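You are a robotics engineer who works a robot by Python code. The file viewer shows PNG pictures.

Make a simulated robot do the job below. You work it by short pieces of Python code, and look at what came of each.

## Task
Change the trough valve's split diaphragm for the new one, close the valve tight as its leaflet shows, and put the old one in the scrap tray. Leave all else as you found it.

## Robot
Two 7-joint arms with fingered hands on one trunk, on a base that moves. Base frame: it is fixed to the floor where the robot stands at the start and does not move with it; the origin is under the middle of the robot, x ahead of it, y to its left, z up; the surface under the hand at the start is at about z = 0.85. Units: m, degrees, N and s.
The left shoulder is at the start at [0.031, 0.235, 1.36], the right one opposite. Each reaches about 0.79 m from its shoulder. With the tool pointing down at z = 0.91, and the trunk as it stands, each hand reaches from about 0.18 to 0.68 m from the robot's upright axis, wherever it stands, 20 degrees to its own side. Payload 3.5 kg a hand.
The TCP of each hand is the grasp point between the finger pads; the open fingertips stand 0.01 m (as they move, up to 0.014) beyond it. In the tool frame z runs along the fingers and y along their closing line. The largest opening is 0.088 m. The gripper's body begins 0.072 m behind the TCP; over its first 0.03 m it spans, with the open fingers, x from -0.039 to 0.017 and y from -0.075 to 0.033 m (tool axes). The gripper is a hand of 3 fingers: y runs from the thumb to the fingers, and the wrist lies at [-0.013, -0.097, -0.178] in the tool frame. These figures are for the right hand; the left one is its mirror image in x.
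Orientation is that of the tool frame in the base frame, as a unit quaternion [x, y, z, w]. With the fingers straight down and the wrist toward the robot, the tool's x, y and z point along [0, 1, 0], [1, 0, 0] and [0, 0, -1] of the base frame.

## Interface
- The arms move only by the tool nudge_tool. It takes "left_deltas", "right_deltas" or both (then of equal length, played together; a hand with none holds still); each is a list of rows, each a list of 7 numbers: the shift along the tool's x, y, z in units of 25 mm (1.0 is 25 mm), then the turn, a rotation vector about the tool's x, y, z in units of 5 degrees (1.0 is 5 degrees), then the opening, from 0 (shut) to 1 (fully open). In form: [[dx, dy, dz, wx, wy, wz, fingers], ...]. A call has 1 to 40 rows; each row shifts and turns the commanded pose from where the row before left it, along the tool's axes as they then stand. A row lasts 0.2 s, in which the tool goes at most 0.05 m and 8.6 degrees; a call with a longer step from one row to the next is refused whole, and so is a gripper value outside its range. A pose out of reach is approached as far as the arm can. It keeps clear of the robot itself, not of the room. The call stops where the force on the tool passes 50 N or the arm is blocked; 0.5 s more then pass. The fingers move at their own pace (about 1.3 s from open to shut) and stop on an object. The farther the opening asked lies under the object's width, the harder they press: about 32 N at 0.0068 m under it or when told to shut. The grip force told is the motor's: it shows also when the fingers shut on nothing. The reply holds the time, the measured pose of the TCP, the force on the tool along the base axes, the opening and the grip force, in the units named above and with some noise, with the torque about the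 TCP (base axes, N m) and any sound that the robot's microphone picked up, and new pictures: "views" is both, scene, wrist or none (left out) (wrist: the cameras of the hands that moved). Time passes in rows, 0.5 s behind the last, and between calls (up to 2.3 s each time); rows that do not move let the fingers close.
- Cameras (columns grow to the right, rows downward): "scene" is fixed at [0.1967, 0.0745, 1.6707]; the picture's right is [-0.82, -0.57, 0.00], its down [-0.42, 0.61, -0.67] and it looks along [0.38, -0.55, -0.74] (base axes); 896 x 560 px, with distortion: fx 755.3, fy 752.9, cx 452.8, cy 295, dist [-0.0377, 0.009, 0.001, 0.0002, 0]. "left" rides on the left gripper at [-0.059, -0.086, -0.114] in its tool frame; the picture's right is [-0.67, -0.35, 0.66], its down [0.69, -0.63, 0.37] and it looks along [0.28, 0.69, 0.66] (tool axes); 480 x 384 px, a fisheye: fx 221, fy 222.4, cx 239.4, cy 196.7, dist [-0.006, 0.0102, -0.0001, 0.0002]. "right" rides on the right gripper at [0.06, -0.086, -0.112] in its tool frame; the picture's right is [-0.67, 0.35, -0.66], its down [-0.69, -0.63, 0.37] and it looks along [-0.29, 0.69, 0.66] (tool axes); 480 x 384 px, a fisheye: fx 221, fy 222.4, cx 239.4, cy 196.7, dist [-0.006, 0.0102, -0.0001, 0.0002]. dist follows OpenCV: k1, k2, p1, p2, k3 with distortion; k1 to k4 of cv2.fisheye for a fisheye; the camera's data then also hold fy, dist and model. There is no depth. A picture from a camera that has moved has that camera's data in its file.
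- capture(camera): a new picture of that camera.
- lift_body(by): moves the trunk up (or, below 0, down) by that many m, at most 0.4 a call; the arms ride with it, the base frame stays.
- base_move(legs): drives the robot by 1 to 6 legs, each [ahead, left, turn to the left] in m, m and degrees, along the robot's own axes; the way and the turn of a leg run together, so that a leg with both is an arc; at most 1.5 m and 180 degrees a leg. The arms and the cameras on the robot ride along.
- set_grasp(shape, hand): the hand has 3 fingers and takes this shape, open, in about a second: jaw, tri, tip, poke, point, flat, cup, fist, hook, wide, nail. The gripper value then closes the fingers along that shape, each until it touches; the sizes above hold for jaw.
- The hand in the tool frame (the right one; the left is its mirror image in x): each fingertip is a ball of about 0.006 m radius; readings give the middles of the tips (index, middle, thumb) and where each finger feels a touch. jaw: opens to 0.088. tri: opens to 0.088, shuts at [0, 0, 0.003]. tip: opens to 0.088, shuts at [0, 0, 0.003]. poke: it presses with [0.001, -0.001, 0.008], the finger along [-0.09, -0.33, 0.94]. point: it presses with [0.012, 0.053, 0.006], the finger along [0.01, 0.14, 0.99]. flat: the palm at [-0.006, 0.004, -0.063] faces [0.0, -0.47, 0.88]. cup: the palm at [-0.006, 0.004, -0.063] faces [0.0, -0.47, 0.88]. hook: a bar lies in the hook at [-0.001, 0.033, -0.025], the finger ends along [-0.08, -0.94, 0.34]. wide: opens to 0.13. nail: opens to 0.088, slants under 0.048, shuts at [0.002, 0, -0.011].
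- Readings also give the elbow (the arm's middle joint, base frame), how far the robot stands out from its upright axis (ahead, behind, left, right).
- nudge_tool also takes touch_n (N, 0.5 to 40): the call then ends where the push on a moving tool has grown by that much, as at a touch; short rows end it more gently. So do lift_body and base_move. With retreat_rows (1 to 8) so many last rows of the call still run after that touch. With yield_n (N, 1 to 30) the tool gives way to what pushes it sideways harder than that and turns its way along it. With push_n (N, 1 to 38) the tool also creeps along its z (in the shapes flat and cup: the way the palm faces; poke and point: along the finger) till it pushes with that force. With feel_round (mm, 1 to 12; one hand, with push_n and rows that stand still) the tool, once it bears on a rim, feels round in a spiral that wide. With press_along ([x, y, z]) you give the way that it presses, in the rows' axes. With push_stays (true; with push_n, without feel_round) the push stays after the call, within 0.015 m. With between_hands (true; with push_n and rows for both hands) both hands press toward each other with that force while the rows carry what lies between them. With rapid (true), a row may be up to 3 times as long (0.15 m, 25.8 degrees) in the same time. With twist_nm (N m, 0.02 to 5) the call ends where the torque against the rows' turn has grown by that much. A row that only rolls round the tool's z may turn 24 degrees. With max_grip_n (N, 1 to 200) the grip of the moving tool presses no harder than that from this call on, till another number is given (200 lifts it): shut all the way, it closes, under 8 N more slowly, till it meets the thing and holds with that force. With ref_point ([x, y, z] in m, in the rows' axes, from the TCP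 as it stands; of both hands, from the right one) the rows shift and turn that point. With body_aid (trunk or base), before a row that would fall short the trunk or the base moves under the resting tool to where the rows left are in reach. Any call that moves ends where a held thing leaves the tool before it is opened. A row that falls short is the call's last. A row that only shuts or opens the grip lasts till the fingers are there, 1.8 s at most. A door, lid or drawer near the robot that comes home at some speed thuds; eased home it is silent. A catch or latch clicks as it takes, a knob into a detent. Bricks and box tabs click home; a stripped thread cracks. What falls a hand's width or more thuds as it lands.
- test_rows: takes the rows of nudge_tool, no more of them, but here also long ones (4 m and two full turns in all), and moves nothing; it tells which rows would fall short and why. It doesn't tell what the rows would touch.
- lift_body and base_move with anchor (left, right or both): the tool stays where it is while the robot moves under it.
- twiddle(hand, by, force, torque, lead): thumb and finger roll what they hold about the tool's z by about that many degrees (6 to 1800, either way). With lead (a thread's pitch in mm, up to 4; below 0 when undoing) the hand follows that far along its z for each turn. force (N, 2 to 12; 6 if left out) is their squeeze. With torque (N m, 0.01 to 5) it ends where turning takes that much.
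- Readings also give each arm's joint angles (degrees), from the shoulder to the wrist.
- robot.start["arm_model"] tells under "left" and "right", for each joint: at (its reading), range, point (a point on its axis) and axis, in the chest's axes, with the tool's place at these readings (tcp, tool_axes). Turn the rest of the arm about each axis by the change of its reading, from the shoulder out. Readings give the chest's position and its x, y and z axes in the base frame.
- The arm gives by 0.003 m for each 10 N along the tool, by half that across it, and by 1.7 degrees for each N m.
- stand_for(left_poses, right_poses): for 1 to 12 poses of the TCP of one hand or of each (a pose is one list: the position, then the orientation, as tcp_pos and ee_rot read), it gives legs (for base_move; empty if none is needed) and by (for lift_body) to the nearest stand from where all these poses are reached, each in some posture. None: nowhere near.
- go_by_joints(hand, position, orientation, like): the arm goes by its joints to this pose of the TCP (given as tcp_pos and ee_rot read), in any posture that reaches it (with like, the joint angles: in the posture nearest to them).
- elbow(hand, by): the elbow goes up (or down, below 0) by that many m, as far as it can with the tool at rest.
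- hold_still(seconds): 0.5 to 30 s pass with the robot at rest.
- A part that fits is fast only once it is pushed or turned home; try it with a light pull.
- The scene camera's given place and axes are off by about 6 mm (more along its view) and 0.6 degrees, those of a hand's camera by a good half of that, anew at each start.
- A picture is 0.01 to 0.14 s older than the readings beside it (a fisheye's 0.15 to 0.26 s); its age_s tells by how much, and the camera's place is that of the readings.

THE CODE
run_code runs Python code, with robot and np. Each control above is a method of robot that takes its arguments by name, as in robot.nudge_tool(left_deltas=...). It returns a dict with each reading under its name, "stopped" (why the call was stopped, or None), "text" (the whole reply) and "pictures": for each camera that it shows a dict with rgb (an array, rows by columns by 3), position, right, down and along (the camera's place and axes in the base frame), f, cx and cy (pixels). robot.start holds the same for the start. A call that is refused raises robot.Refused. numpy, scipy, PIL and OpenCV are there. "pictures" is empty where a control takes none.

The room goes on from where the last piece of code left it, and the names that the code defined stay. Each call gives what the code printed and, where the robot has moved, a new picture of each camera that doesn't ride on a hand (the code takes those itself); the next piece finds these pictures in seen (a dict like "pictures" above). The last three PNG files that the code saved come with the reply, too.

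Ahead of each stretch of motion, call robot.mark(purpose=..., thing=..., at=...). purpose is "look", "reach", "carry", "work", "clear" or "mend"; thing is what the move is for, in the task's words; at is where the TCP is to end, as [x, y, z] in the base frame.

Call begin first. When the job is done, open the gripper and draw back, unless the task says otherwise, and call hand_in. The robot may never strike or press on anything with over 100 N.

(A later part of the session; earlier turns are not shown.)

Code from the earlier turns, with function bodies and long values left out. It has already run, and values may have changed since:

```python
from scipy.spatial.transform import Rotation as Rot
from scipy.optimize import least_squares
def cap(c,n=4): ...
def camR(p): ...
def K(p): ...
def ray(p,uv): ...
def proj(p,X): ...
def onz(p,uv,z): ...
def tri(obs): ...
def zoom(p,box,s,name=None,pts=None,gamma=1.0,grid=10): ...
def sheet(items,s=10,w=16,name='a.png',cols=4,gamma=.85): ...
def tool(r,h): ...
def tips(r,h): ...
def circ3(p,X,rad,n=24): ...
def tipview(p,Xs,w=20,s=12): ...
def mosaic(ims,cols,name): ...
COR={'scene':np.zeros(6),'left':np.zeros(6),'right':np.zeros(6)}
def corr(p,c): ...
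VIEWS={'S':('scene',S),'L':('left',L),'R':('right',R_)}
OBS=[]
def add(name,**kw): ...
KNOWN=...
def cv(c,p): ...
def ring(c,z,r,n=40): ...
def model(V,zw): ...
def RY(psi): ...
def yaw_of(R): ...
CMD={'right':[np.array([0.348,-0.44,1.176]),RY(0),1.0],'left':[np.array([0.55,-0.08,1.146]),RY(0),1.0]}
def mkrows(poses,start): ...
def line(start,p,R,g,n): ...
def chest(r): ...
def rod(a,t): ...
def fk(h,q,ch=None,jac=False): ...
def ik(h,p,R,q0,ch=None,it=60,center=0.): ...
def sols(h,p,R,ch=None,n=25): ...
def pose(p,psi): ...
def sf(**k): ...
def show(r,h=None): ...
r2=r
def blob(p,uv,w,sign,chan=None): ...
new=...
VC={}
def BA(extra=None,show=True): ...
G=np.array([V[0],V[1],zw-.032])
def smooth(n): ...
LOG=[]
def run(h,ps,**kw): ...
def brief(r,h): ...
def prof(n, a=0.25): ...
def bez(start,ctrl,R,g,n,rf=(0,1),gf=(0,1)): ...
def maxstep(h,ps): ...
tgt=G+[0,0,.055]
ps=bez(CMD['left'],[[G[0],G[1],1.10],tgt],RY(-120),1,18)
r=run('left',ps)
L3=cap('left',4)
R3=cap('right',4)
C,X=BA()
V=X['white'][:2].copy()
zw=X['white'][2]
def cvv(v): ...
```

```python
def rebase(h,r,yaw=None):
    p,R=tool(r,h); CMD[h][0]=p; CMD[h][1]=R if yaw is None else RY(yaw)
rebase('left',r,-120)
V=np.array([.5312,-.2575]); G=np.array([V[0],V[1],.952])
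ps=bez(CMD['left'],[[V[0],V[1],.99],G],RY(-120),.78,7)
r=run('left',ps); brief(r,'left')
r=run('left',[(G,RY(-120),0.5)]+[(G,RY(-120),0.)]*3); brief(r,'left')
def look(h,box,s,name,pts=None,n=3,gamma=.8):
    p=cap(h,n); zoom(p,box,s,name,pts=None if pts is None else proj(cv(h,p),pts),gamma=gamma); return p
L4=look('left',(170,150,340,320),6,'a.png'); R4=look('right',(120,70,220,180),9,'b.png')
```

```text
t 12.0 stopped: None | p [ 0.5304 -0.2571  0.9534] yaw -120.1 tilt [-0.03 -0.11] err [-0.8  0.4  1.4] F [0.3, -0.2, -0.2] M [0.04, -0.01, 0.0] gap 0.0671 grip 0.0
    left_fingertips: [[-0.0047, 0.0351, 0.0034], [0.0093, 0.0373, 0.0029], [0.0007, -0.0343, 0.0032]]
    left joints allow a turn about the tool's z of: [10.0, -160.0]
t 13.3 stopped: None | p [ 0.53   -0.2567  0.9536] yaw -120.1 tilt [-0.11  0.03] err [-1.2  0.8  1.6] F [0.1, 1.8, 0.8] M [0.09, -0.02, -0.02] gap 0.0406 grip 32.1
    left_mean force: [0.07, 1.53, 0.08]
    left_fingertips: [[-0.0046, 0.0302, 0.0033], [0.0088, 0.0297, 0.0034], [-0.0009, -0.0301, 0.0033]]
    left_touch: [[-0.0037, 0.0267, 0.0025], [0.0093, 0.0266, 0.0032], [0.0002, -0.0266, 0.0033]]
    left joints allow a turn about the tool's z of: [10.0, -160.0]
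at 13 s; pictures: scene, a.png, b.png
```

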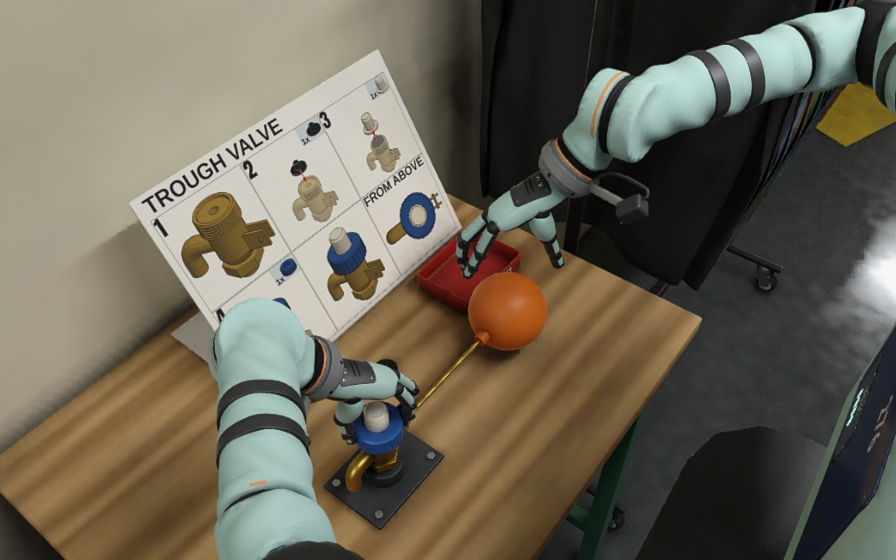

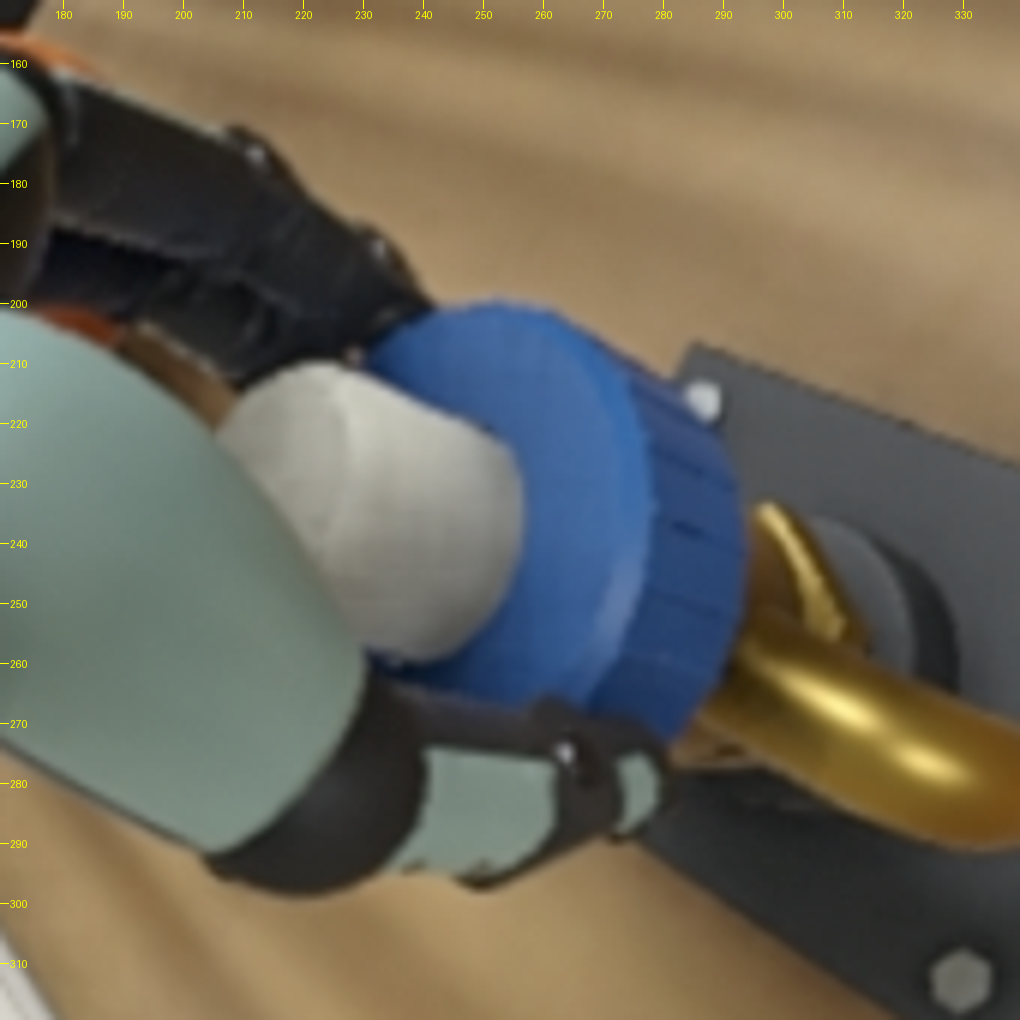

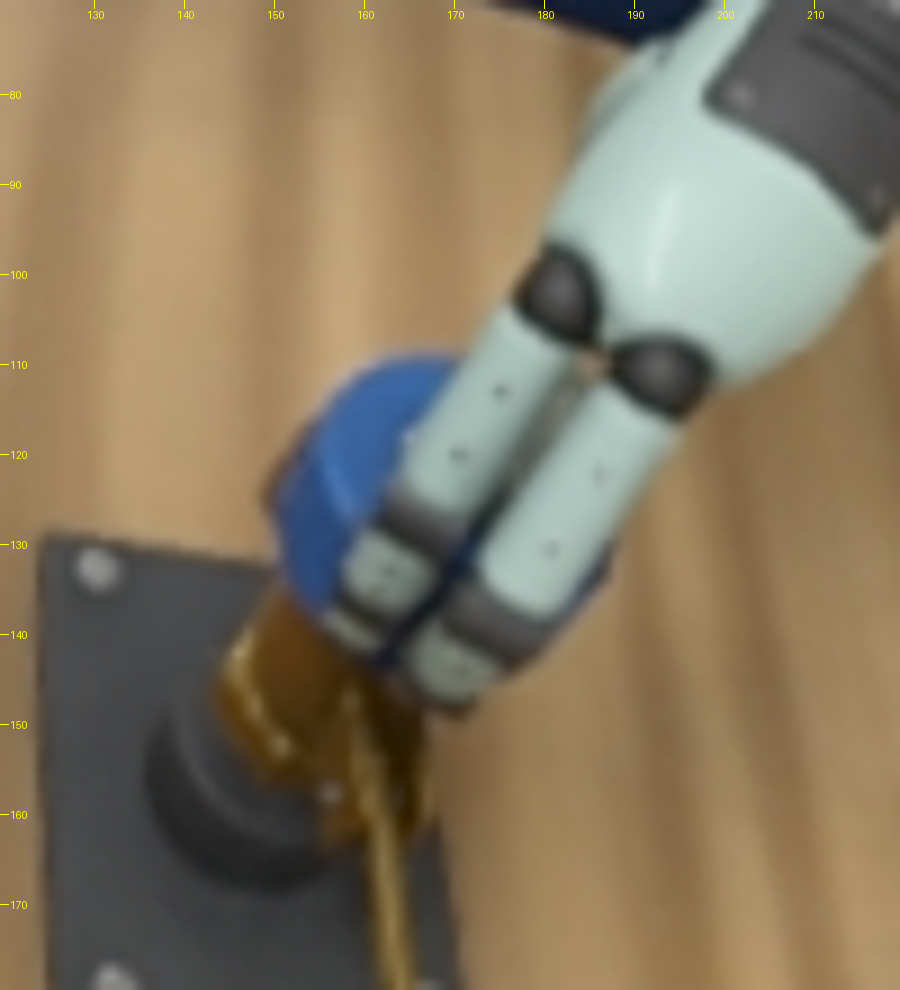

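```python
rebase('left',r,-120)
OFF=np.array([.002,0,0]); AX=CMD['left'][0]+RY(-120).apply(OFF); print(AX)
def nutpose(psi,z,g): 
    p=np.array([AX[0],AX[1],z])-RY(psi).apply(OFF); return (p,RY(psi),g)
zn=AX[2]
robot.mark(purpose='work',thing='undo the blue ring nut',at=list(map(float,AX)))
for a in (-116,-112,-107):
    r=run('left',[nutpose(a,zn,0)],twist_nm=2.0); brief(r,'left')
    if r['stopped']: break
L5=look('left',(170,150,340,320),6,'a.png')
```

```text
[ 0.5317 -0.2577  0.9536]
t 13.9 stopped: None | p [ 0.5305 -0.2579  0.9534] yaw -116.3 tilt [0.03 0.11] err [ 0.6 -1.1 -0.2] F [-0.9, 2.2, -0.1] M [0.0, 0.03, -0.14] gap 0.0389 grip 31.9
    left_fingertips: [[-0.0059, 0.029, 0.0026], [0.0088, 0.0297, 0.0034], [0.0018, -0.0298, 0.0018]]
    left_touch: [[-0.0054, 0.0263, 0.0033], [0.008, 0.0271, 0.0033], [0.0007, -0.0271, 0.0016]]
    left joints allow a turn about the tool's z of: [20.0, -150.0]
t 14.4 stopped: None | p [ 0.5289 -0.257   0.9541] yaw -112.8 tilt [ 0.11 -0.02] err [-1.  -0.   0.5] F [-2.5, 3.1, 0.1] M [-0.04, 0.05, -0.35] gap 0.0383 grip 32.1
    left_fingertips: [[-0.0059, 0.029, 0.0026], [0.0079, 0.0297, 0.003], [0.0042, -0.0299, 0.0014]]
    left_touch: [[-0.0052, 0.0268, 0.0031], [0.0086, 0.0278, 0.0027], [0.004, -0.0277, 0.0012]]
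    left joints allow a turn about the tool's z of: [20.0, -150.0]
t 14.9 stopped: None | p [ 0.529  -0.2573  0.9542] yaw -108.1 tilt [-0.1   0.13] err [-0.8 -0.2  0.6] F [-1.5, 1.1, 0.6] M [-0.02, 0.0, -0.37] gap 0.038 grip 32.1
    left_fingertips: [[-0.0059, 0.029, 0.0026], [0.0091, 0.0312, 0.0031], [0.0026, -0.0299, 0.002]]
    left_touch: [[-0.005, 0.0267, 0.0022], [0.0096, 0.0275, 0.0033], [0.0038, -0.0264, 0.0025]]
    left joints allow a turn about the tool's z of: [30.0, -140.0]
at 15 s; pictures: scene, a.png
```

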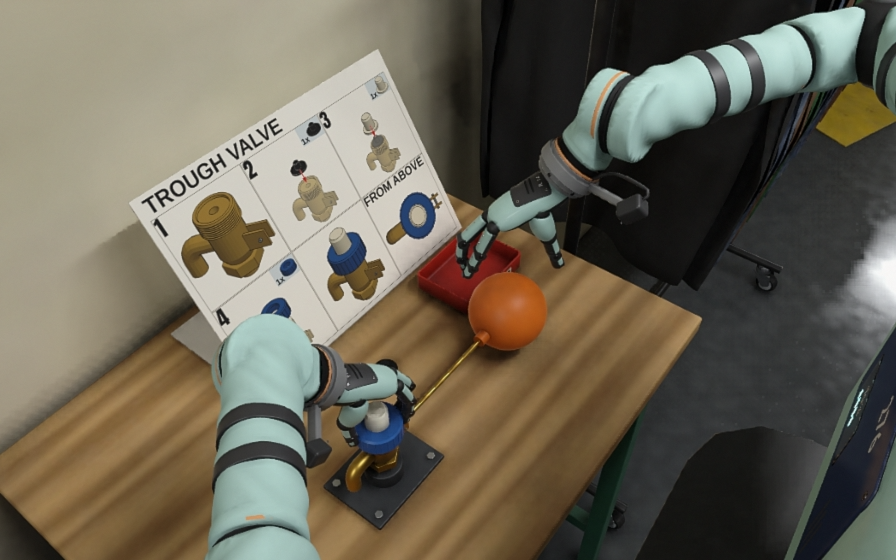

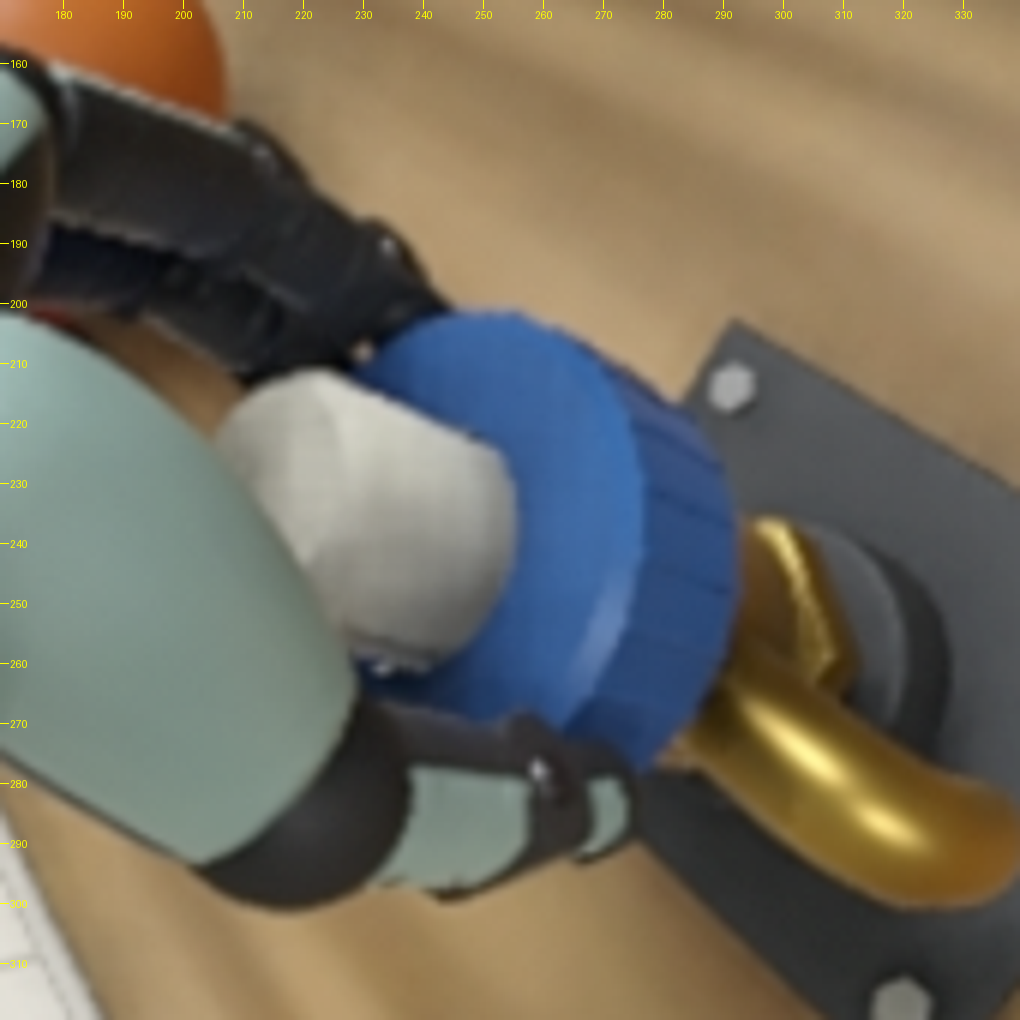

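```python
r=run('left',[nutpose(a,zn,0) for a in (-101,-94,-87)],twist_nm=1.5); brief(r,'left')
L6=cap('left',3)
mosaic([zoom(p,(230,190,310,300),7,gamma=.6) for p in (L4,L5,L6)],3,'a.png')
```

```text
t 16.0 stopped: None | p [ 0.5324 -0.2588  0.955 ] yaw -87.0 tilt [ 0.24 -0.34] err [ 2.7 -1.   1.4] F [4.1, 1.2, -0.2] M [0.07, -0.02, -0.03] gap 0.038 grip 32.1
    left_fingertips: [[-0.0047, 0.0292, 0.0034], [0.0091, 0.0278, 0.0034], [-0.0046, -0.0303, 0.0033]]
    left_touch: [[-0.0038, 0.0269, 0.0026], [0.0098, 0.0249, 0.0034], [-0.004, -0.0268, 0.003]]
    left joints allow a turn about the tool's z of: [50.0, -120.0]
at 16 s; pictures: scene, a.png
```

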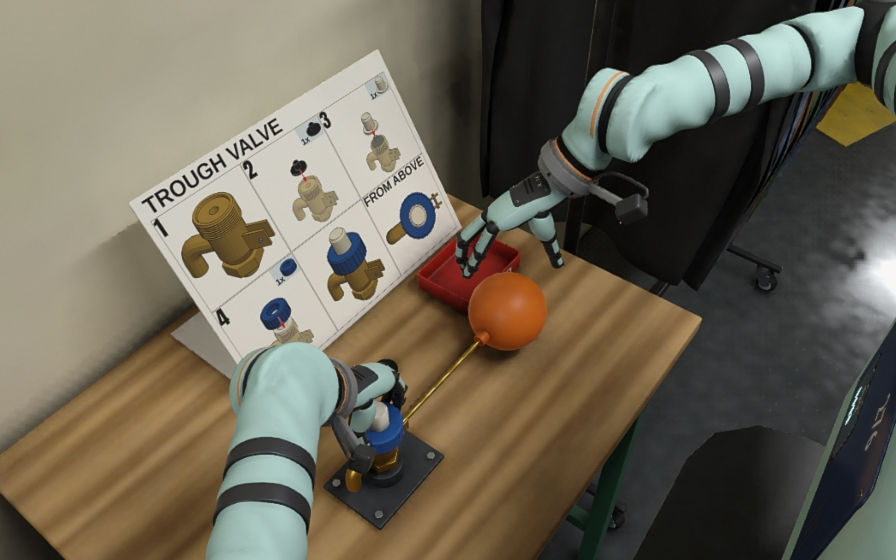

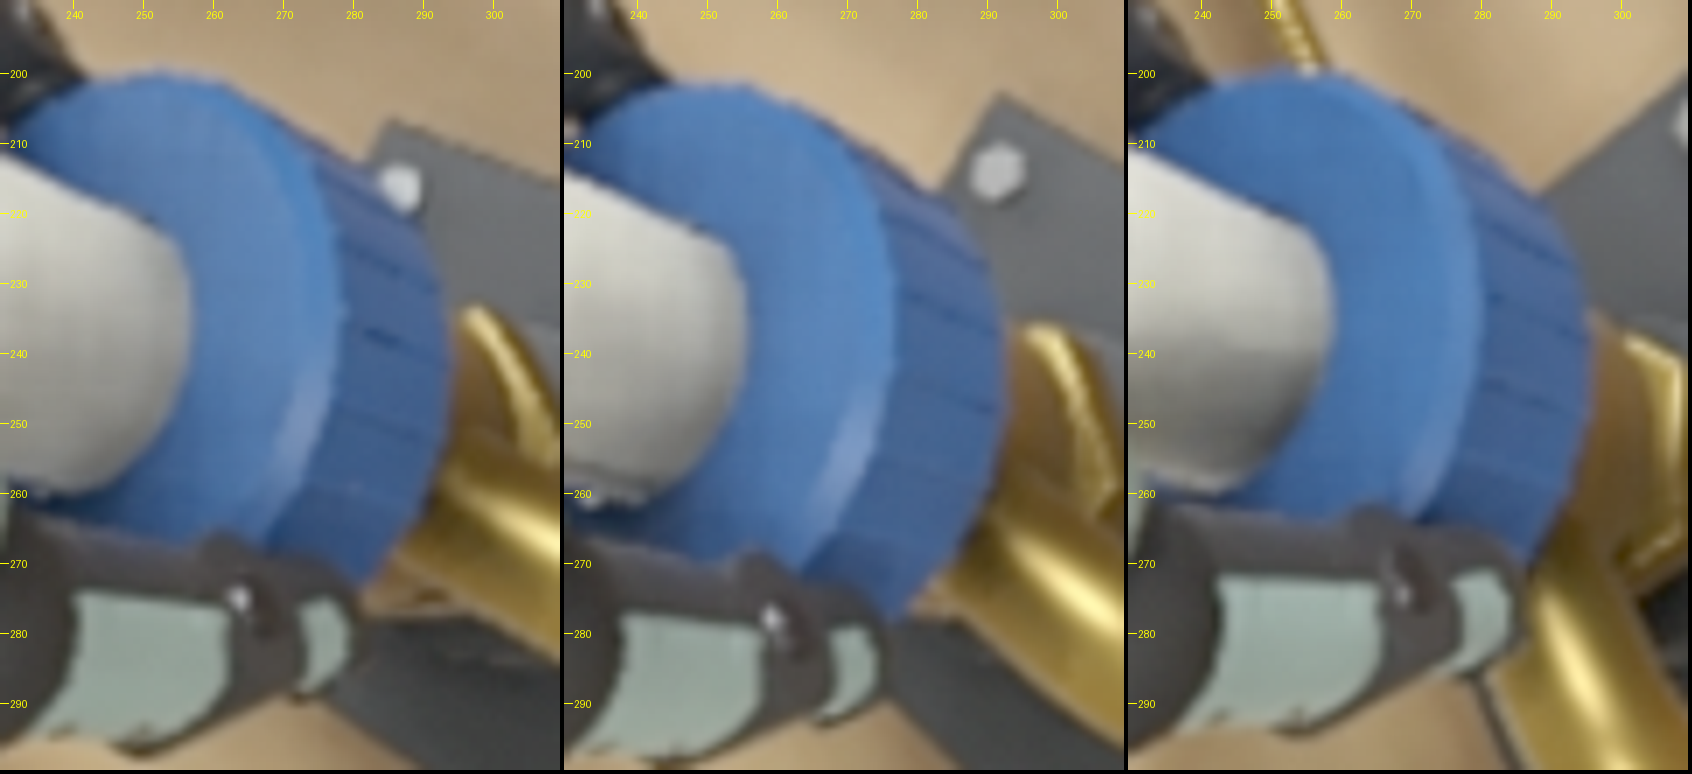

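```python
ps=[nutpose(-87+127*f,zn+.003*f,0) for f in prof(18,.15)]; print(maxstep('left',ps))
ps+=[ps[-1]]*2
r=run('left',ps,twist_nm=1.0); brief(r,'left')
L7=look('left',(170,150,340,320),6,'a.png'); R7=look('right',(120,70,220,180),9,'b.png')
```

```text
(np.float64(0.33517392409335617), np.float64(7.956654909968463))
t 20.1 stopped: None | p [ 0.533  -0.2584  0.9559] yaw 39.8 tilt [ 0.1  -0.05] err [-0.   0.8 -0.7] F [-2.7, 0.3, -4.1] M [0.01, -0.02, 0.01] gap 0.0378 grip 31.8
    left_mean force: [-2.19, 0.39, -4.06]
    left_fingertips: [[-0.0044, 0.0289, 0.0025], [0.0103, 0.0297, 0.0031], [-0.0002, -0.0297, 0.0019]]
    left_touch: [[-0.0044, 0.0269, 0.0031], [0.009, 0.0268, 0.0031], [0.001, -0.0269, 0.0018]]
    left joints allow a turn about the tool's z of: [170.0, -10.0]
at 20 s; pictures: scene, a.png, b.png
```

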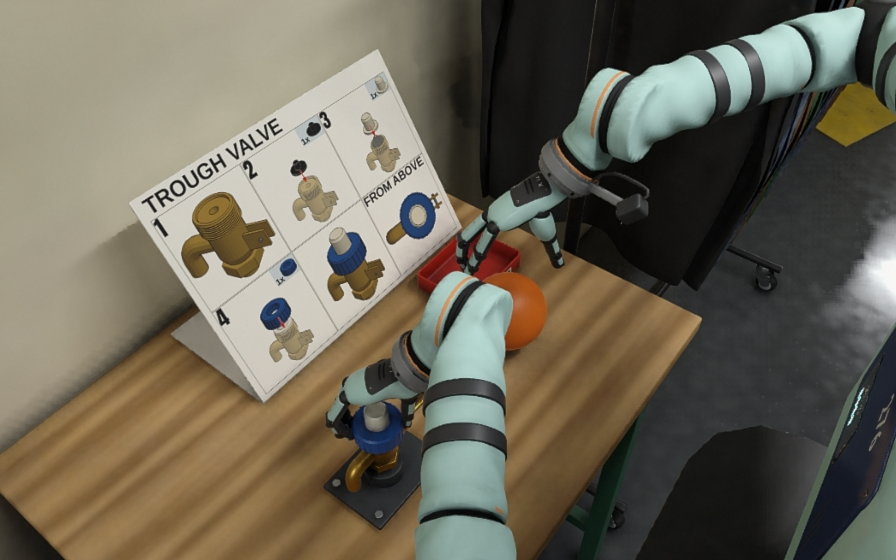

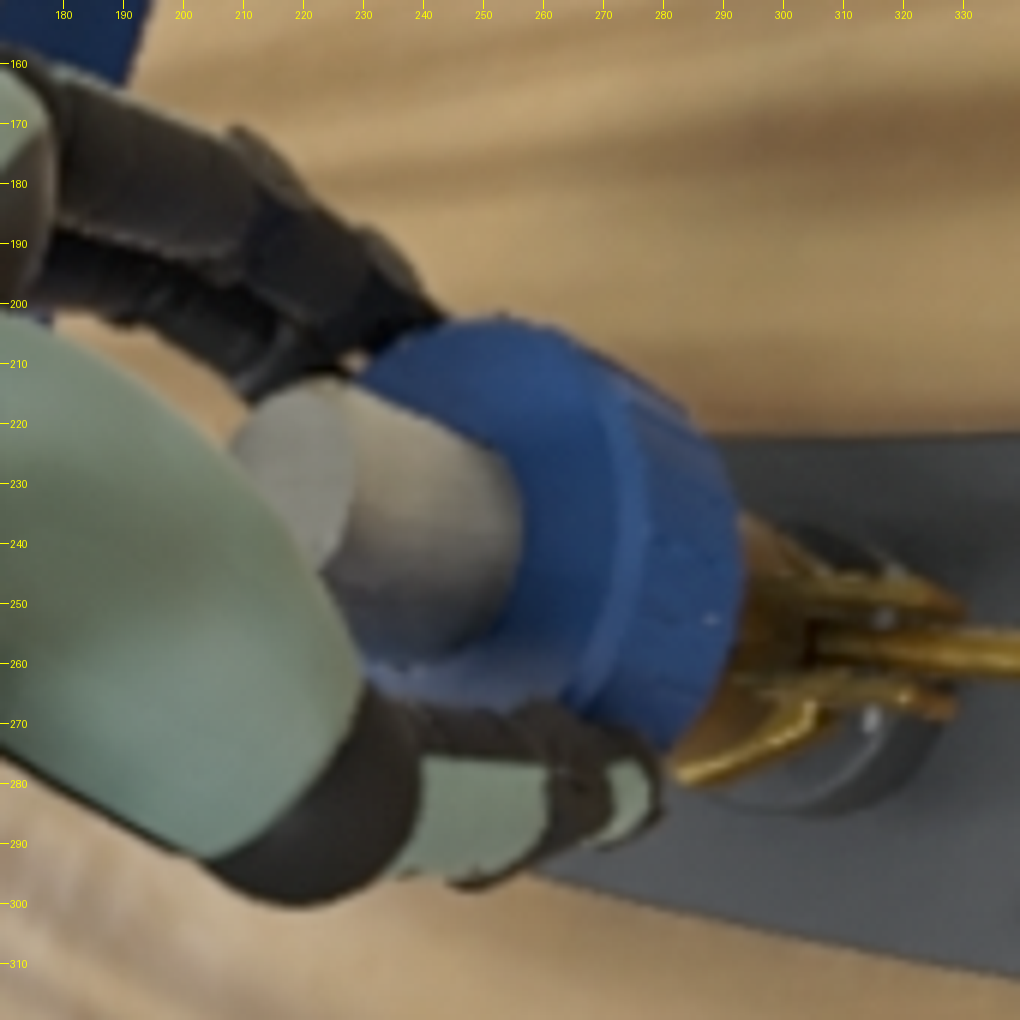

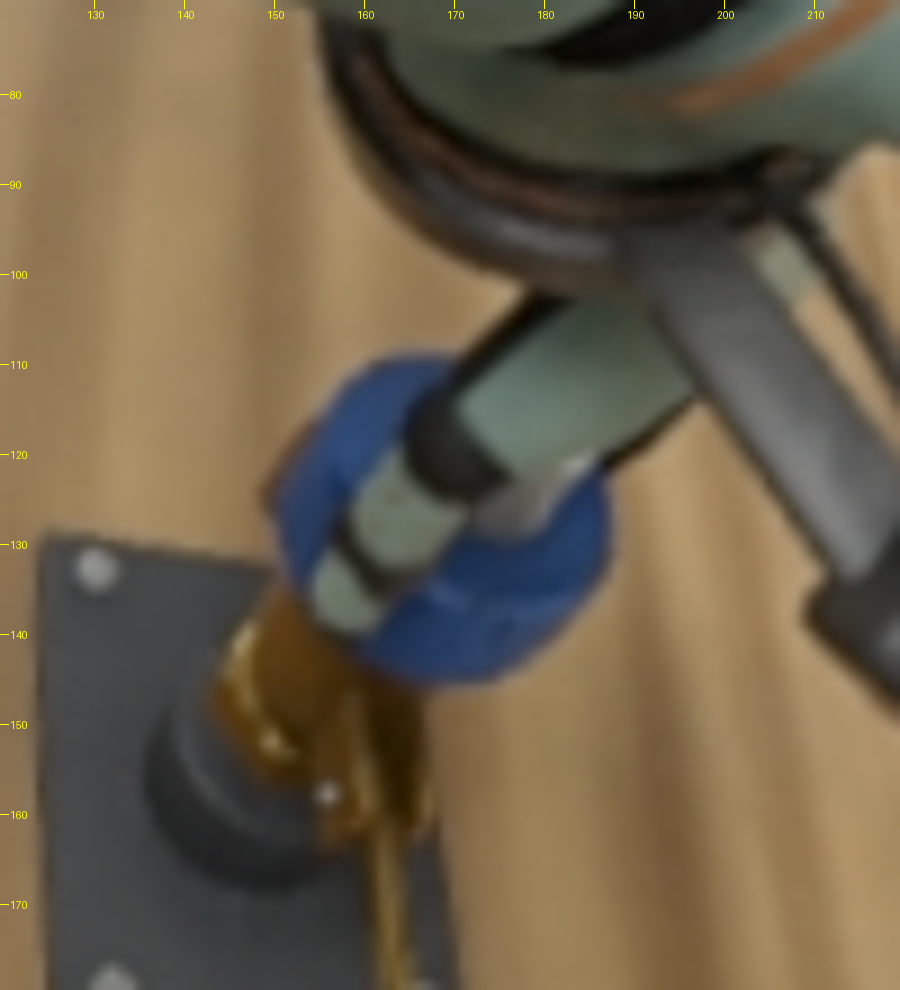

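```python
AXY=np.array([.5315,-.2578])
def P_(psi,z,g): return (np.array([AXY[0],AXY[1],z]),RY(psi),g)
def swing(a0,a1,z,g,n,a=.25): return [P_(a0+(a1-a0)*f,z,g) for f in prof(n,a)]
def regrip(a0,a1,z,op=.92):
    c=CMD['left']; s=np.sign(a1-a0)
    return [(c[0],c[1],op),P_(a0+s*7,z,op)]+swing(a0+s*7,a1,z,op,9)+[P_(a1,z,0.)]
turned=160; zg=.9535
ps=regrip(40,-120,zg); print(maxstep('left',ps))
r=run('left',ps); brief(r,'left')
if not r['stopped']:
    ps=swing(-120,34,zg,0,12)+[P_(40,zg+.003,0)]*3; print(maxstep('left',ps))
    r=run('left',ps,twist_nm=1.0); brief(r,'left'); turned+=160
L8=look('left',(170,150,340,320),6,'a.png')
```

```text
(np.float64(3.736852597539563), np.float64(21.080832823025133))
t 26.2 stopped: None | p [ 0.5324 -0.259   0.9539] yaw -120.4 tilt [-0.2 -0.3] err [ 0.9 -1.2  0.4] F [-0.2, 2.2, 0.7] M [-0.05, 0.03, -0.05] gap 0.0455 grip 31.7
    left_fingertips: [[-0.005, 0.0296, 0.0027], [0.0103, 0.0297, 0.0031], [-0.0006, -0.0295, 0.0032]]
    left_touch: [[-0.005, 0.0276, 0.0035], [0.0075, 0.0252, 0.0029], [-0.0002, -0.0254, 0.003]]
    left joints allow a turn about the tool's z of: [10.0, -50.0]
(np.float64(3.0000000000000027), np.float64(15.843621399176968))
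t 29.3 stopped: None | p [ 0.5316 -0.2575  0.9559] yaw 39.9 tilt [ 0.52 -0.24] err [ 0.1  0.3 -0.6] F [-6.8, 3.5, -6.9] M [0.04, 0.03, -0.07] gap 0.0371 grip 31.7
    left_mean force: [-7.42, 4.58, -4.8]
    left_fingertips: [[-0.0042, 0.0289, 0.0028], [0.0099, 0.0273, 0.003], [0.0022, -0.0302, 0.0017]]
    left_touch: [[-0.0046, 0.0268, 0.0034], [0.0093, 0.0251, 0.0028], [0.0009, -0.027, 0.0021]]
    left joints allow a turn about the tool's z of: [100.0, -20.0]
at 29 s; pictures: scene, a.png
```

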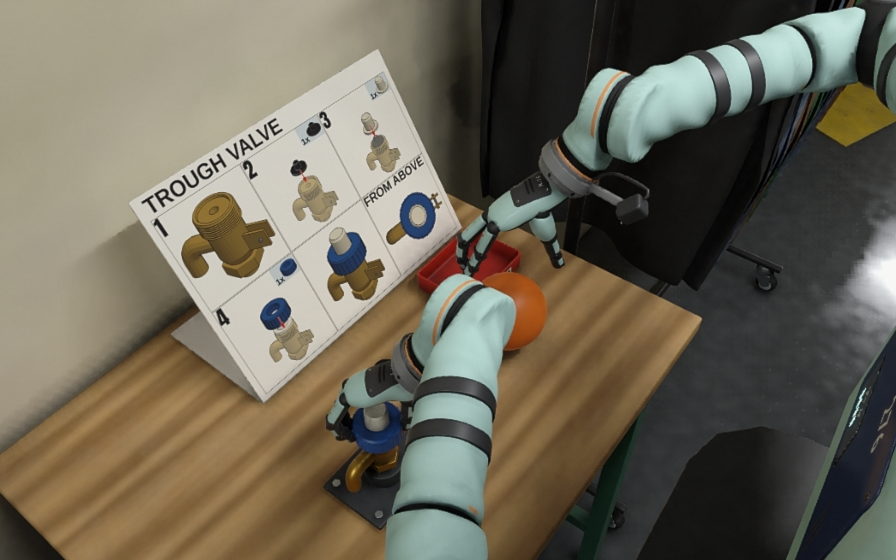

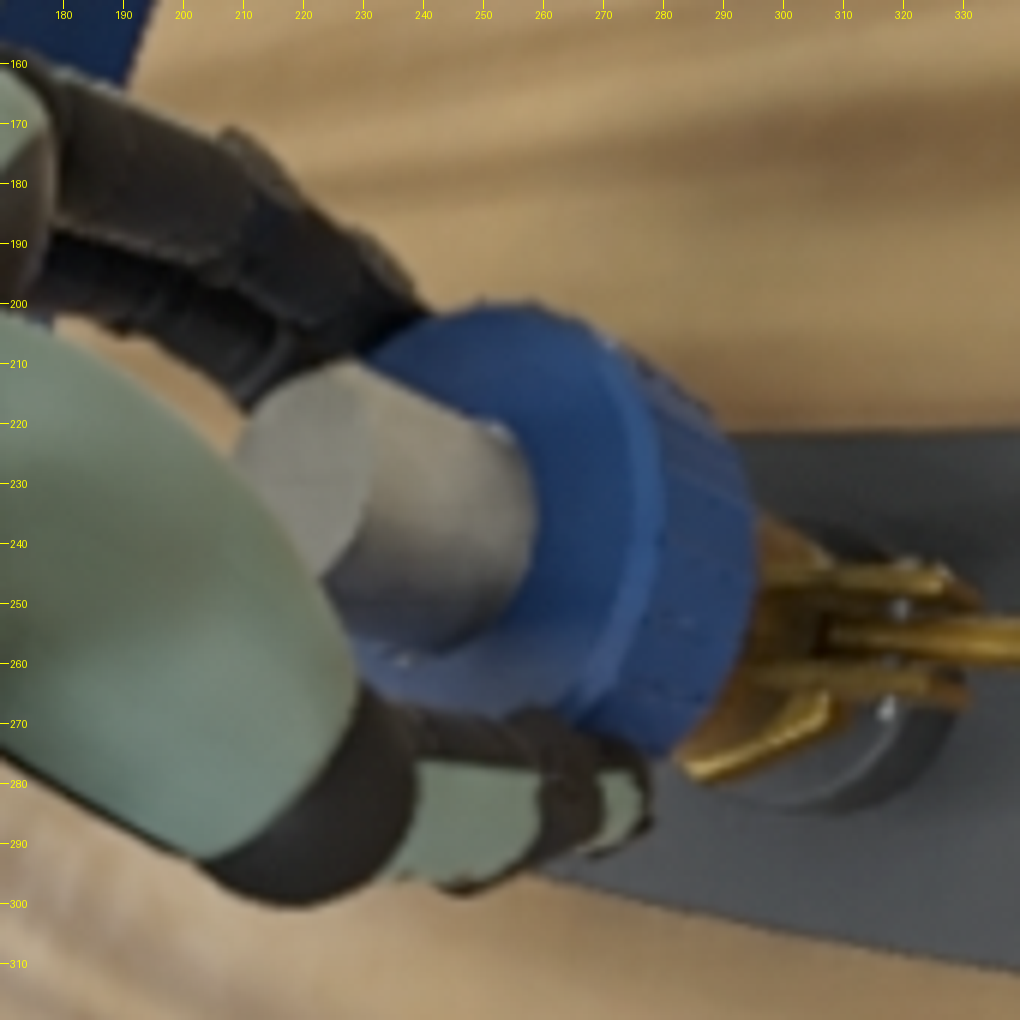

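```python
for q in LOG[-4:]: print(q['left_joint angles'],q['left_elbow'],q['chest position'])
def runref(h,ps,ref,**kw):
    # ps are poses of the point ref (tool frame); CMD keeps the TCP
    c=CMD[h]; ref=np.array(ref,float)
    rows=mkrows(ps,[c[0]+c[1].apply(ref),c[1]])
    rows=[[0. if abs(v)<1e-9 else v for v in row] for row in rows]
    r=robot.nudge_tool(**{h+'_deltas':rows},ref_point=list(map(float,ref)),**kw); LOG.append(r)
    CMD[h]=[ps[-1][0]-ps[-1][1].apply(ref),ps[-1][1],ps[-1][2]]
    return r
REF=np.array([.0018,0,0])
def regrip(a0,a1,z,op=.92):
    c=CMD['left']; s=np.sign(a1-a0)
    return [(c[0]+c[1].apply(REF),c[1],op),P_(a0+s*7,z,op)]+swing(a0+s*7,a1,z,op,10)+[P_(a1,z,0.)]
def undo(zg):
    global turned
    r=runref('left',regrip(40,-120,zg),REF); brief(r,'left'); print(r['left_joint angles'])
    if r['stopped']: return r
    r=runref('left',swing(-120,34,zg,0,13)+[P_(40,zg+.003,0)]*3,REF,twist_nm=1.0); brief(r,'left'); turned+=160; print(r['left_joint angles'],'turned',turned)
    return r
try:
    r=undo(.9542)
except robot.Refused as e: print('refused',e)
L9=look('left',(170,150,340,320),6,'a.png')
```

```text
[52.0, 21.9, -60.9, 70.9, 97.1, -62.0, -26.7] [0.3485, 0.0528, 1.1864] [0.0481, -0.2368, 1.3458]
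[40.1, -6.3, -46.6, 69.1, 32.2, -124.9, 135.9] [0.288, -0.0702, 1.1255] [0.0477, -0.2376, 1.3452]
[63.0, 12.4, -67.2, 44.8, 129.0, -83.0, -65.5] [0.3729, -0.0123, 1.2203] [0.0485, -0.2377, 1.3446]
[44.7, -1.7, -54.8, 70.3, 43.3, -126.1, 143.9] [0.3052, -0.0568, 1.1409] [0.0468, -0.2364, 1.3462]
t 35.9 stopped: None | p [ 0.5305 -0.2567  0.9561] yaw -120.0 tilt [-0.09 -0.33] err [0.6 0.2 1.9] F [1.9, 1.8, 0.0] M [0.05, 0.02, -0.02] gap 0.0558 grip 31.8
    left_fingertips: [[-0.0037, 0.0331, 0.0063], [0.0105, 0.0311, 0.0025], [-0.0002, -0.0292, 0.0031]]
    left_touch: [[-0.0045, 0.0294, -0.0092], [0.0083, 0.0278, 0.0036], [-0.0005, -0.0261, 0.0034]]
    left joints allow a turn about the tool's z of: [10.0, -40.0]
[64.2, 14.0, -71.8, 46.7, 132.1, -79.7, -66.2]
t 39.5 stopped: None | p [ 0.5319 -0.2599  0.9572] yaw 39.9 tilt [ 0.1  -0.05] err [-0.8 -0.7  0. ] F [-7.9, 5.3, -6.1] M [0.06, -0.03, -0.03] gap 0.0445 grip 31.8
    left_mean force: [-6.69, 4.36, -5.98]
    left_fingertips: [[-0.0041, 0.0309, 0.005], [0.0114, 0.0297, 0.003], [0.0035, -0.0291, 0.0019]]
    left_touch: [[-0.0033, 0.0278, 0.0052], [0.0087, 0.027, 0.0033], [0.0015, -0.0257, 0.002]]
    left joints allow a turn about the tool's z of: [100.0, -30.0]
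[49.9, 0.8, -61.5, 69.3, 52.4, -125.4, 149.4] turned 480
at 40 s; pictures: scene, a.png
```

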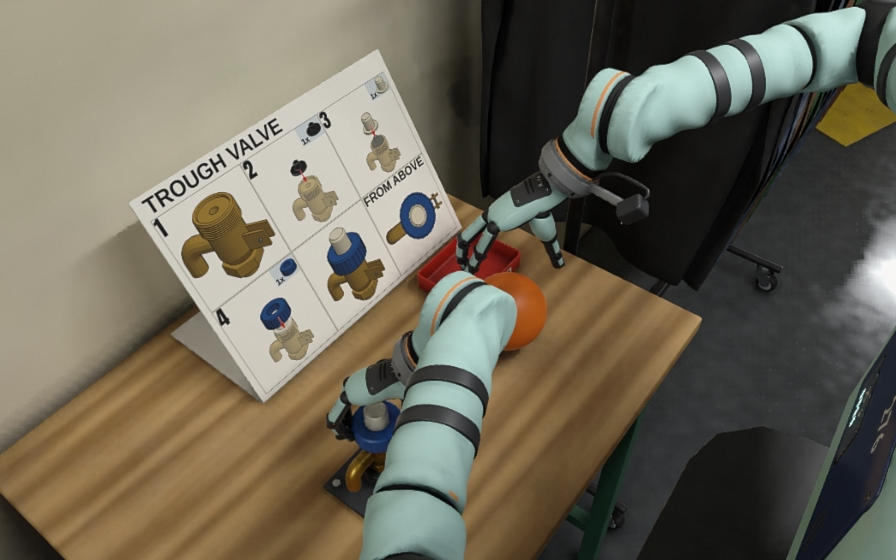

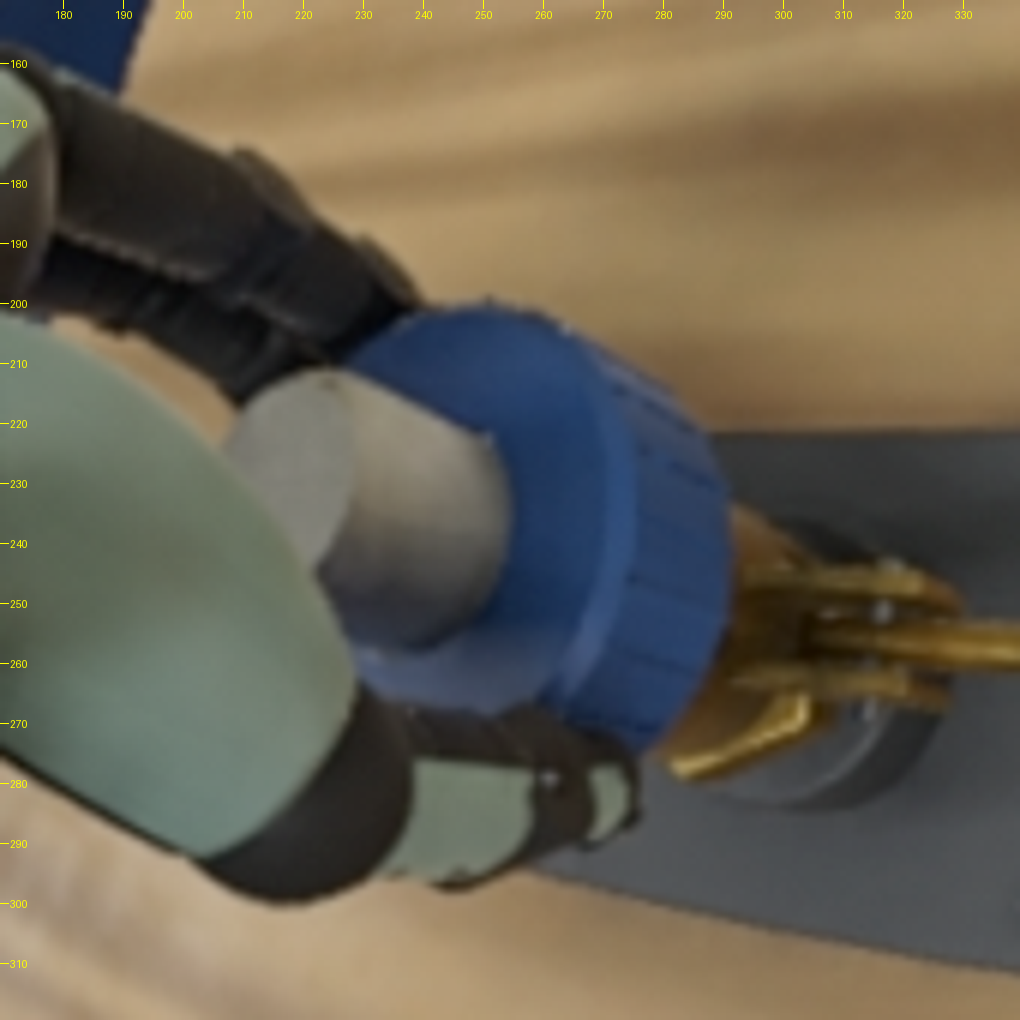

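```python
def regrip(a0,a1,z,op=.92):
    c=CMD['left']; s=np.sign(a1-a0)
    return [(c[0]+c[1].apply(REF),c[1],op),P_(a0+s*7,z,op)]+swing(a0+s*7,a1,z,op,10)+[P_(a1,z,0.)]*2
r=undo(.9548)
L10=look('left',(170,150,340,320),6,'a.png')
```

```text
t 45.9 stopped: None | p [ 0.5303 -0.2563  0.9561] yaw -120.1 tilt [-0.08  0.14] err [0.4 0.6 1.3] F [-1.5, 1.7, -0.3] M [0.0, 0.0, -0.05] gap 0.0468 grip 31.7
    left_mean force: [-0.64, -0.25, -0.06]
    left_fingertips: [[-0.005, 0.0301, 0.003], [0.0105, 0.0295, 0.0027], [-0.0008, -0.0311, 0.0016]]
    left_touch: [[-0.0033, 0.0273, 0.0029], [0.0089, 0.0267, 0.0025], [0.0, -0.0274, 0.0014]]
    left joints allow a turn about the tool's z of: [20.0, -40.0]
[65.3, 14.1, -74.1, 46.6, 134.1, -78.8, -66.7]
t 49.4 stopped: None | p [ 0.5332 -0.2596  0.9557] yaw 39.9 tilt [ 0.57 -0.39] err [ 0.5 -0.4 -2.1] F [-1.0, 2.1, -3.1] M [-0.01, 0.02, -0.05] gap 0.0376 grip 32.0
    left_mean force: [-1.69, 3.44, -3.77]
    left_fingertips: [[-0.0062, 0.0284, 0.0034], [0.0093, 0.0293, 0.0027], [-0.002, -0.0299, 0.0029]]
    left_touch: [[-0.0043, 0.0261, 0.0027], [0.0085, 0.0258, 0.0024], [0.0001, -0.0265, 0.0028]]
    left joints allow a turn about the tool's z of: [100.0, -30.0]
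[50.6, 1.4, -62.7, 69.9, 53.4, -125.3, 150.4] turned 640
at 49 s; pictures: scene, a.png
```

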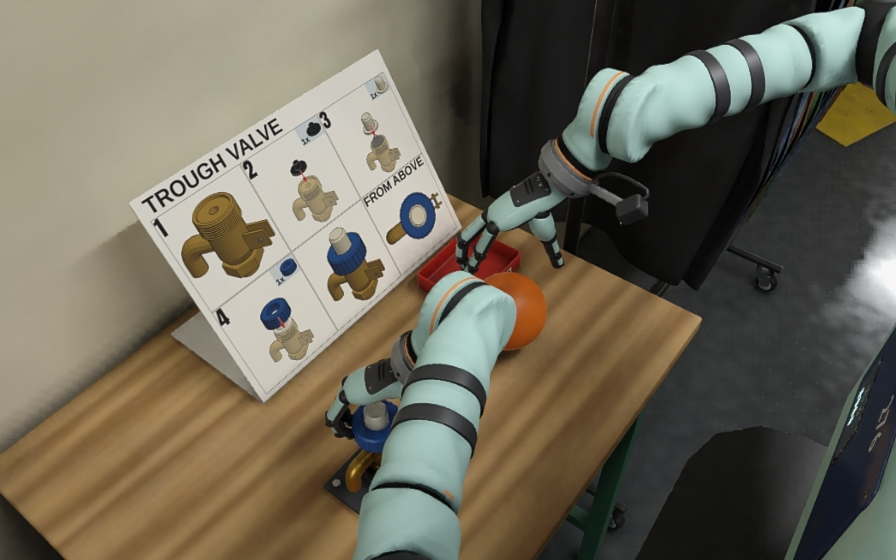

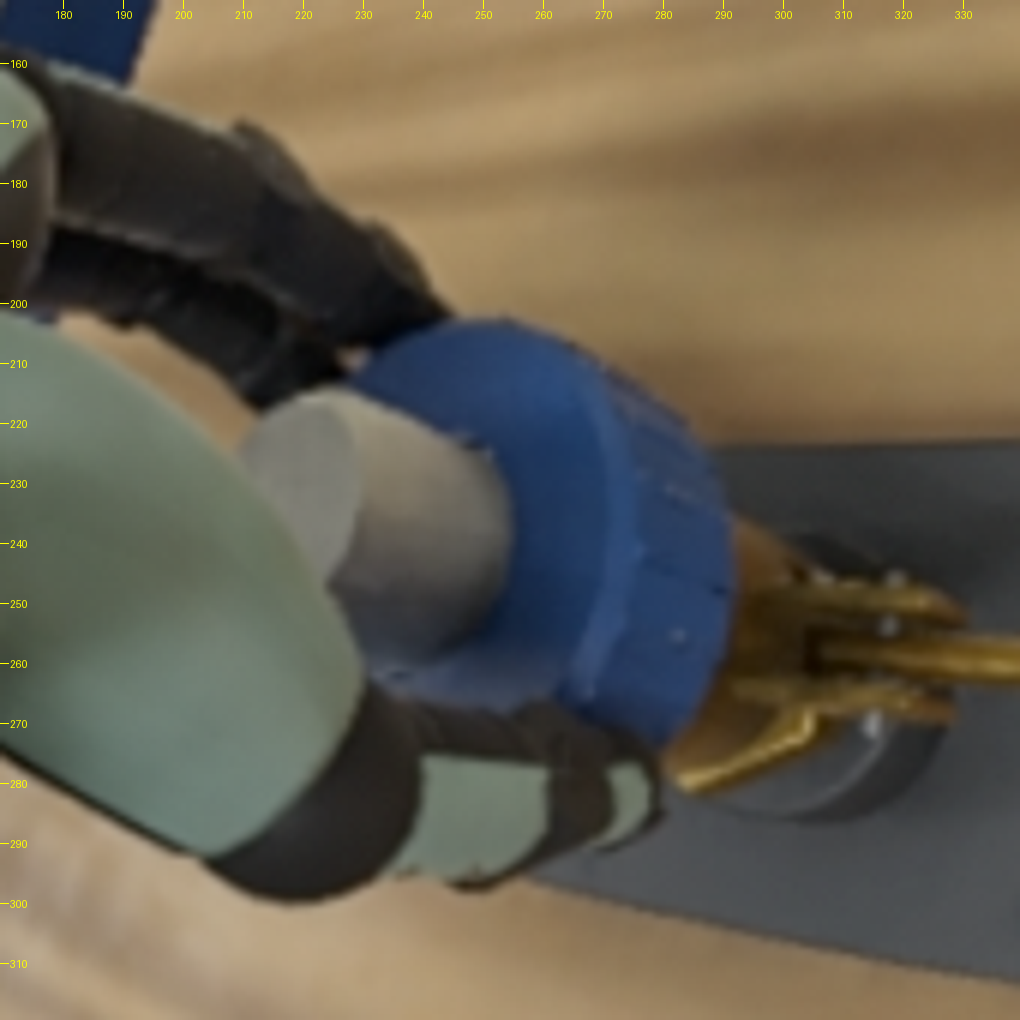

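```python
r=undo(.9555)
L11=look('left',(170,150,340,320),6,'a.png')
```

```text
t 55.7 stopped: None | p [ 0.5314 -0.2571  0.9566] yaw -120.0 tilt [-0.08  0.14] err [ 1.5 -0.2  1.1] F [1.7, 1.4, 0.3] M [0.0, -0.02, 0.04] gap 0.0424 grip 32.0
    left_mean force: [0.15, -0.36, 0.48]
    left_fingertips: [[-0.0063, 0.0294, 0.0033], [0.0093, 0.0293, 0.0027], [0.0016, -0.0296, 0.0029]]
    left_touch: [[-0.0042, 0.0273, 0.0037], [0.009, 0.0253, 0.0038], [-0.0002, -0.0272, 0.0032]]
    left joints allow a turn about the tool's z of: [10.0, -40.0]
[65.8, 14.3, -75.1, 46.7, 135.0, -78.3, -66.9]
t 59.2 stopped: None | p [ 0.5326 -0.2578  0.9583] yaw 39.8 tilt [ 0.1  -0.05] err [-0.1  1.4 -0.2] F [-4.6, 7.1, -2.8] M [0.03, -0.01, -0.06] gap 0.0375 grip 31.9
    left_mean force: [-4.4, 7.37, -2.12]
    left_fingertips: [[-0.004, 0.0286, 0.0025], [0.01, 0.0286, 0.0032], [0.0005, -0.0315, 0.0018]]
    left_touch: [[-0.0036, 0.0254, 0.0032], [0.0086, 0.0253, 0.0026], [0.0001, -0.0278, 0.0022]]
    left joints allow a turn about the tool's z of: [100.0, -30.0]
[52.0, 2.1, -64.5, 69.7, 56.1, -125.1, 151.5] turned 800
at 59 s; pictures: scene, a.png
```

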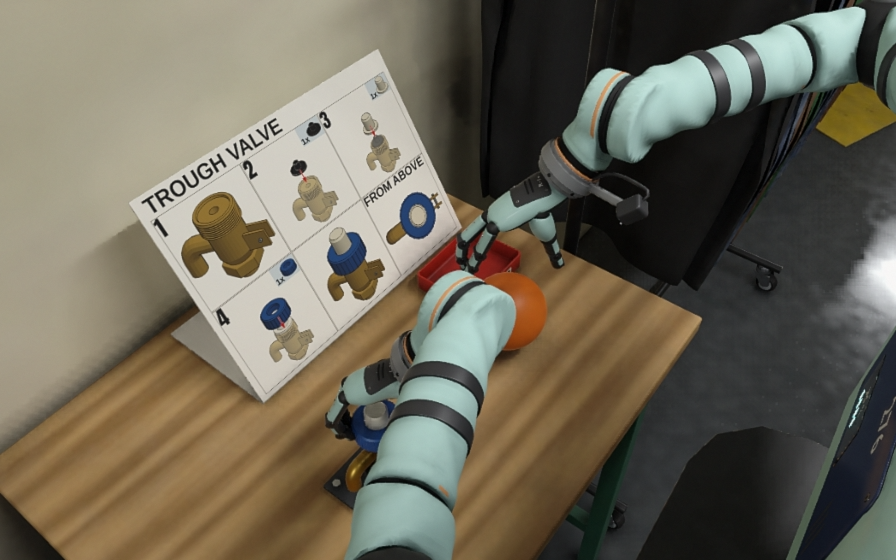

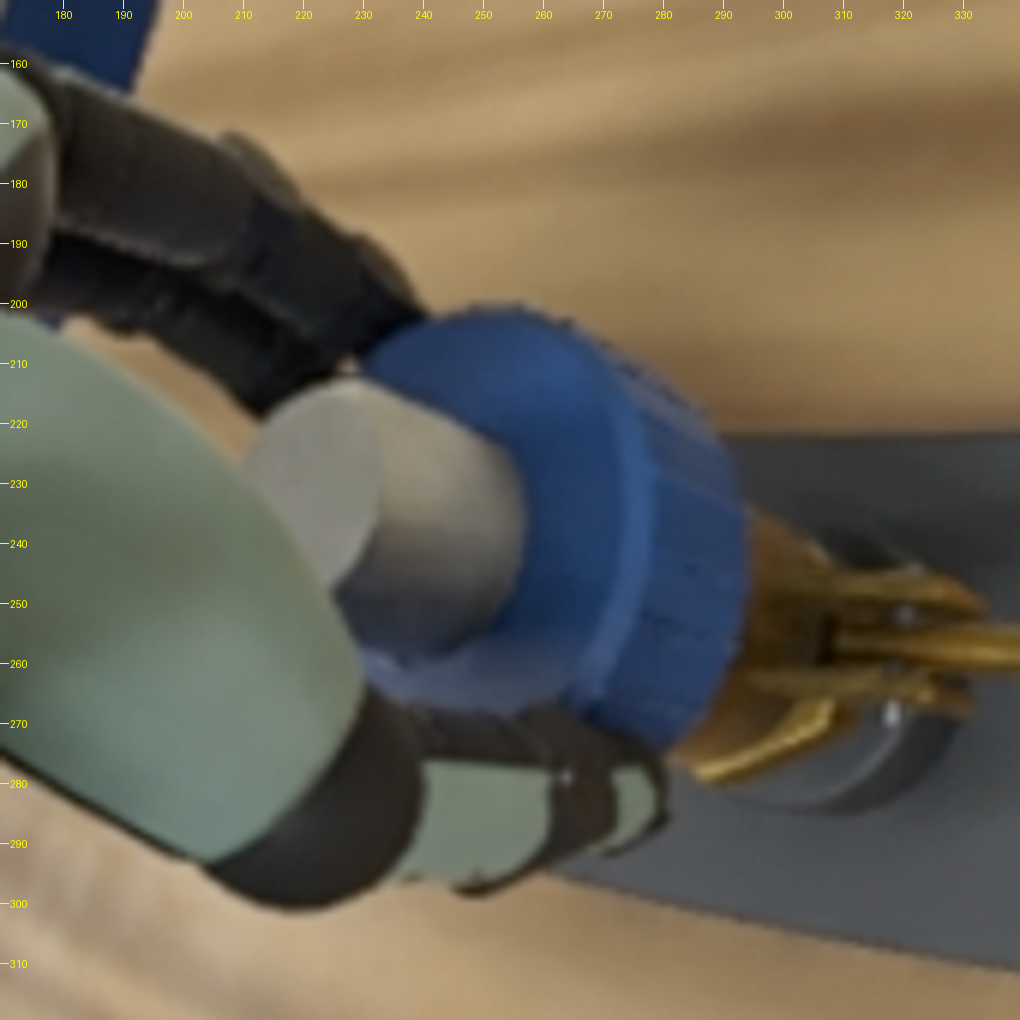

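```python
c=CMD['left']; p0=c[0].copy()
ps=[(p0+[-.0007,.0012,.0012],c[1],0),(p0+[-.0007,.0012,.003],c[1],0)]
r=run('left',ps+[ps[-1]]*2); brief(r,'left')
L12=look('left',(170,150,340,320),6,'a.png')
```

```text
t 60.2 stopped: None | p [ 0.5321 -0.2573  0.9587] yaw 39.9 tilt [ 0.06 -0.15] err [ 0.1  0.7 -2.8] F [-3.6, 5.3, -7.5] M [0.04, 0.02, 0.01] gap 0.0375 grip 32.3
    left_mean force: [-2.92, 5.83, -7.08]
    left_fingertips: [[-0.004, 0.0286, 0.0025], [0.01, 0.0286, 0.0032], [-0.0007, -0.0307, 0.0025]]
    left_touch: [[-0.0046, 0.0261, 0.0037], [0.009, 0.0254, 0.0031], [-0.0011, -0.0282, 0.0022]]
    left joints allow a turn about the tool's z of: [100.0, -30.0]
at 60 s; pictures: scene, a.png
```

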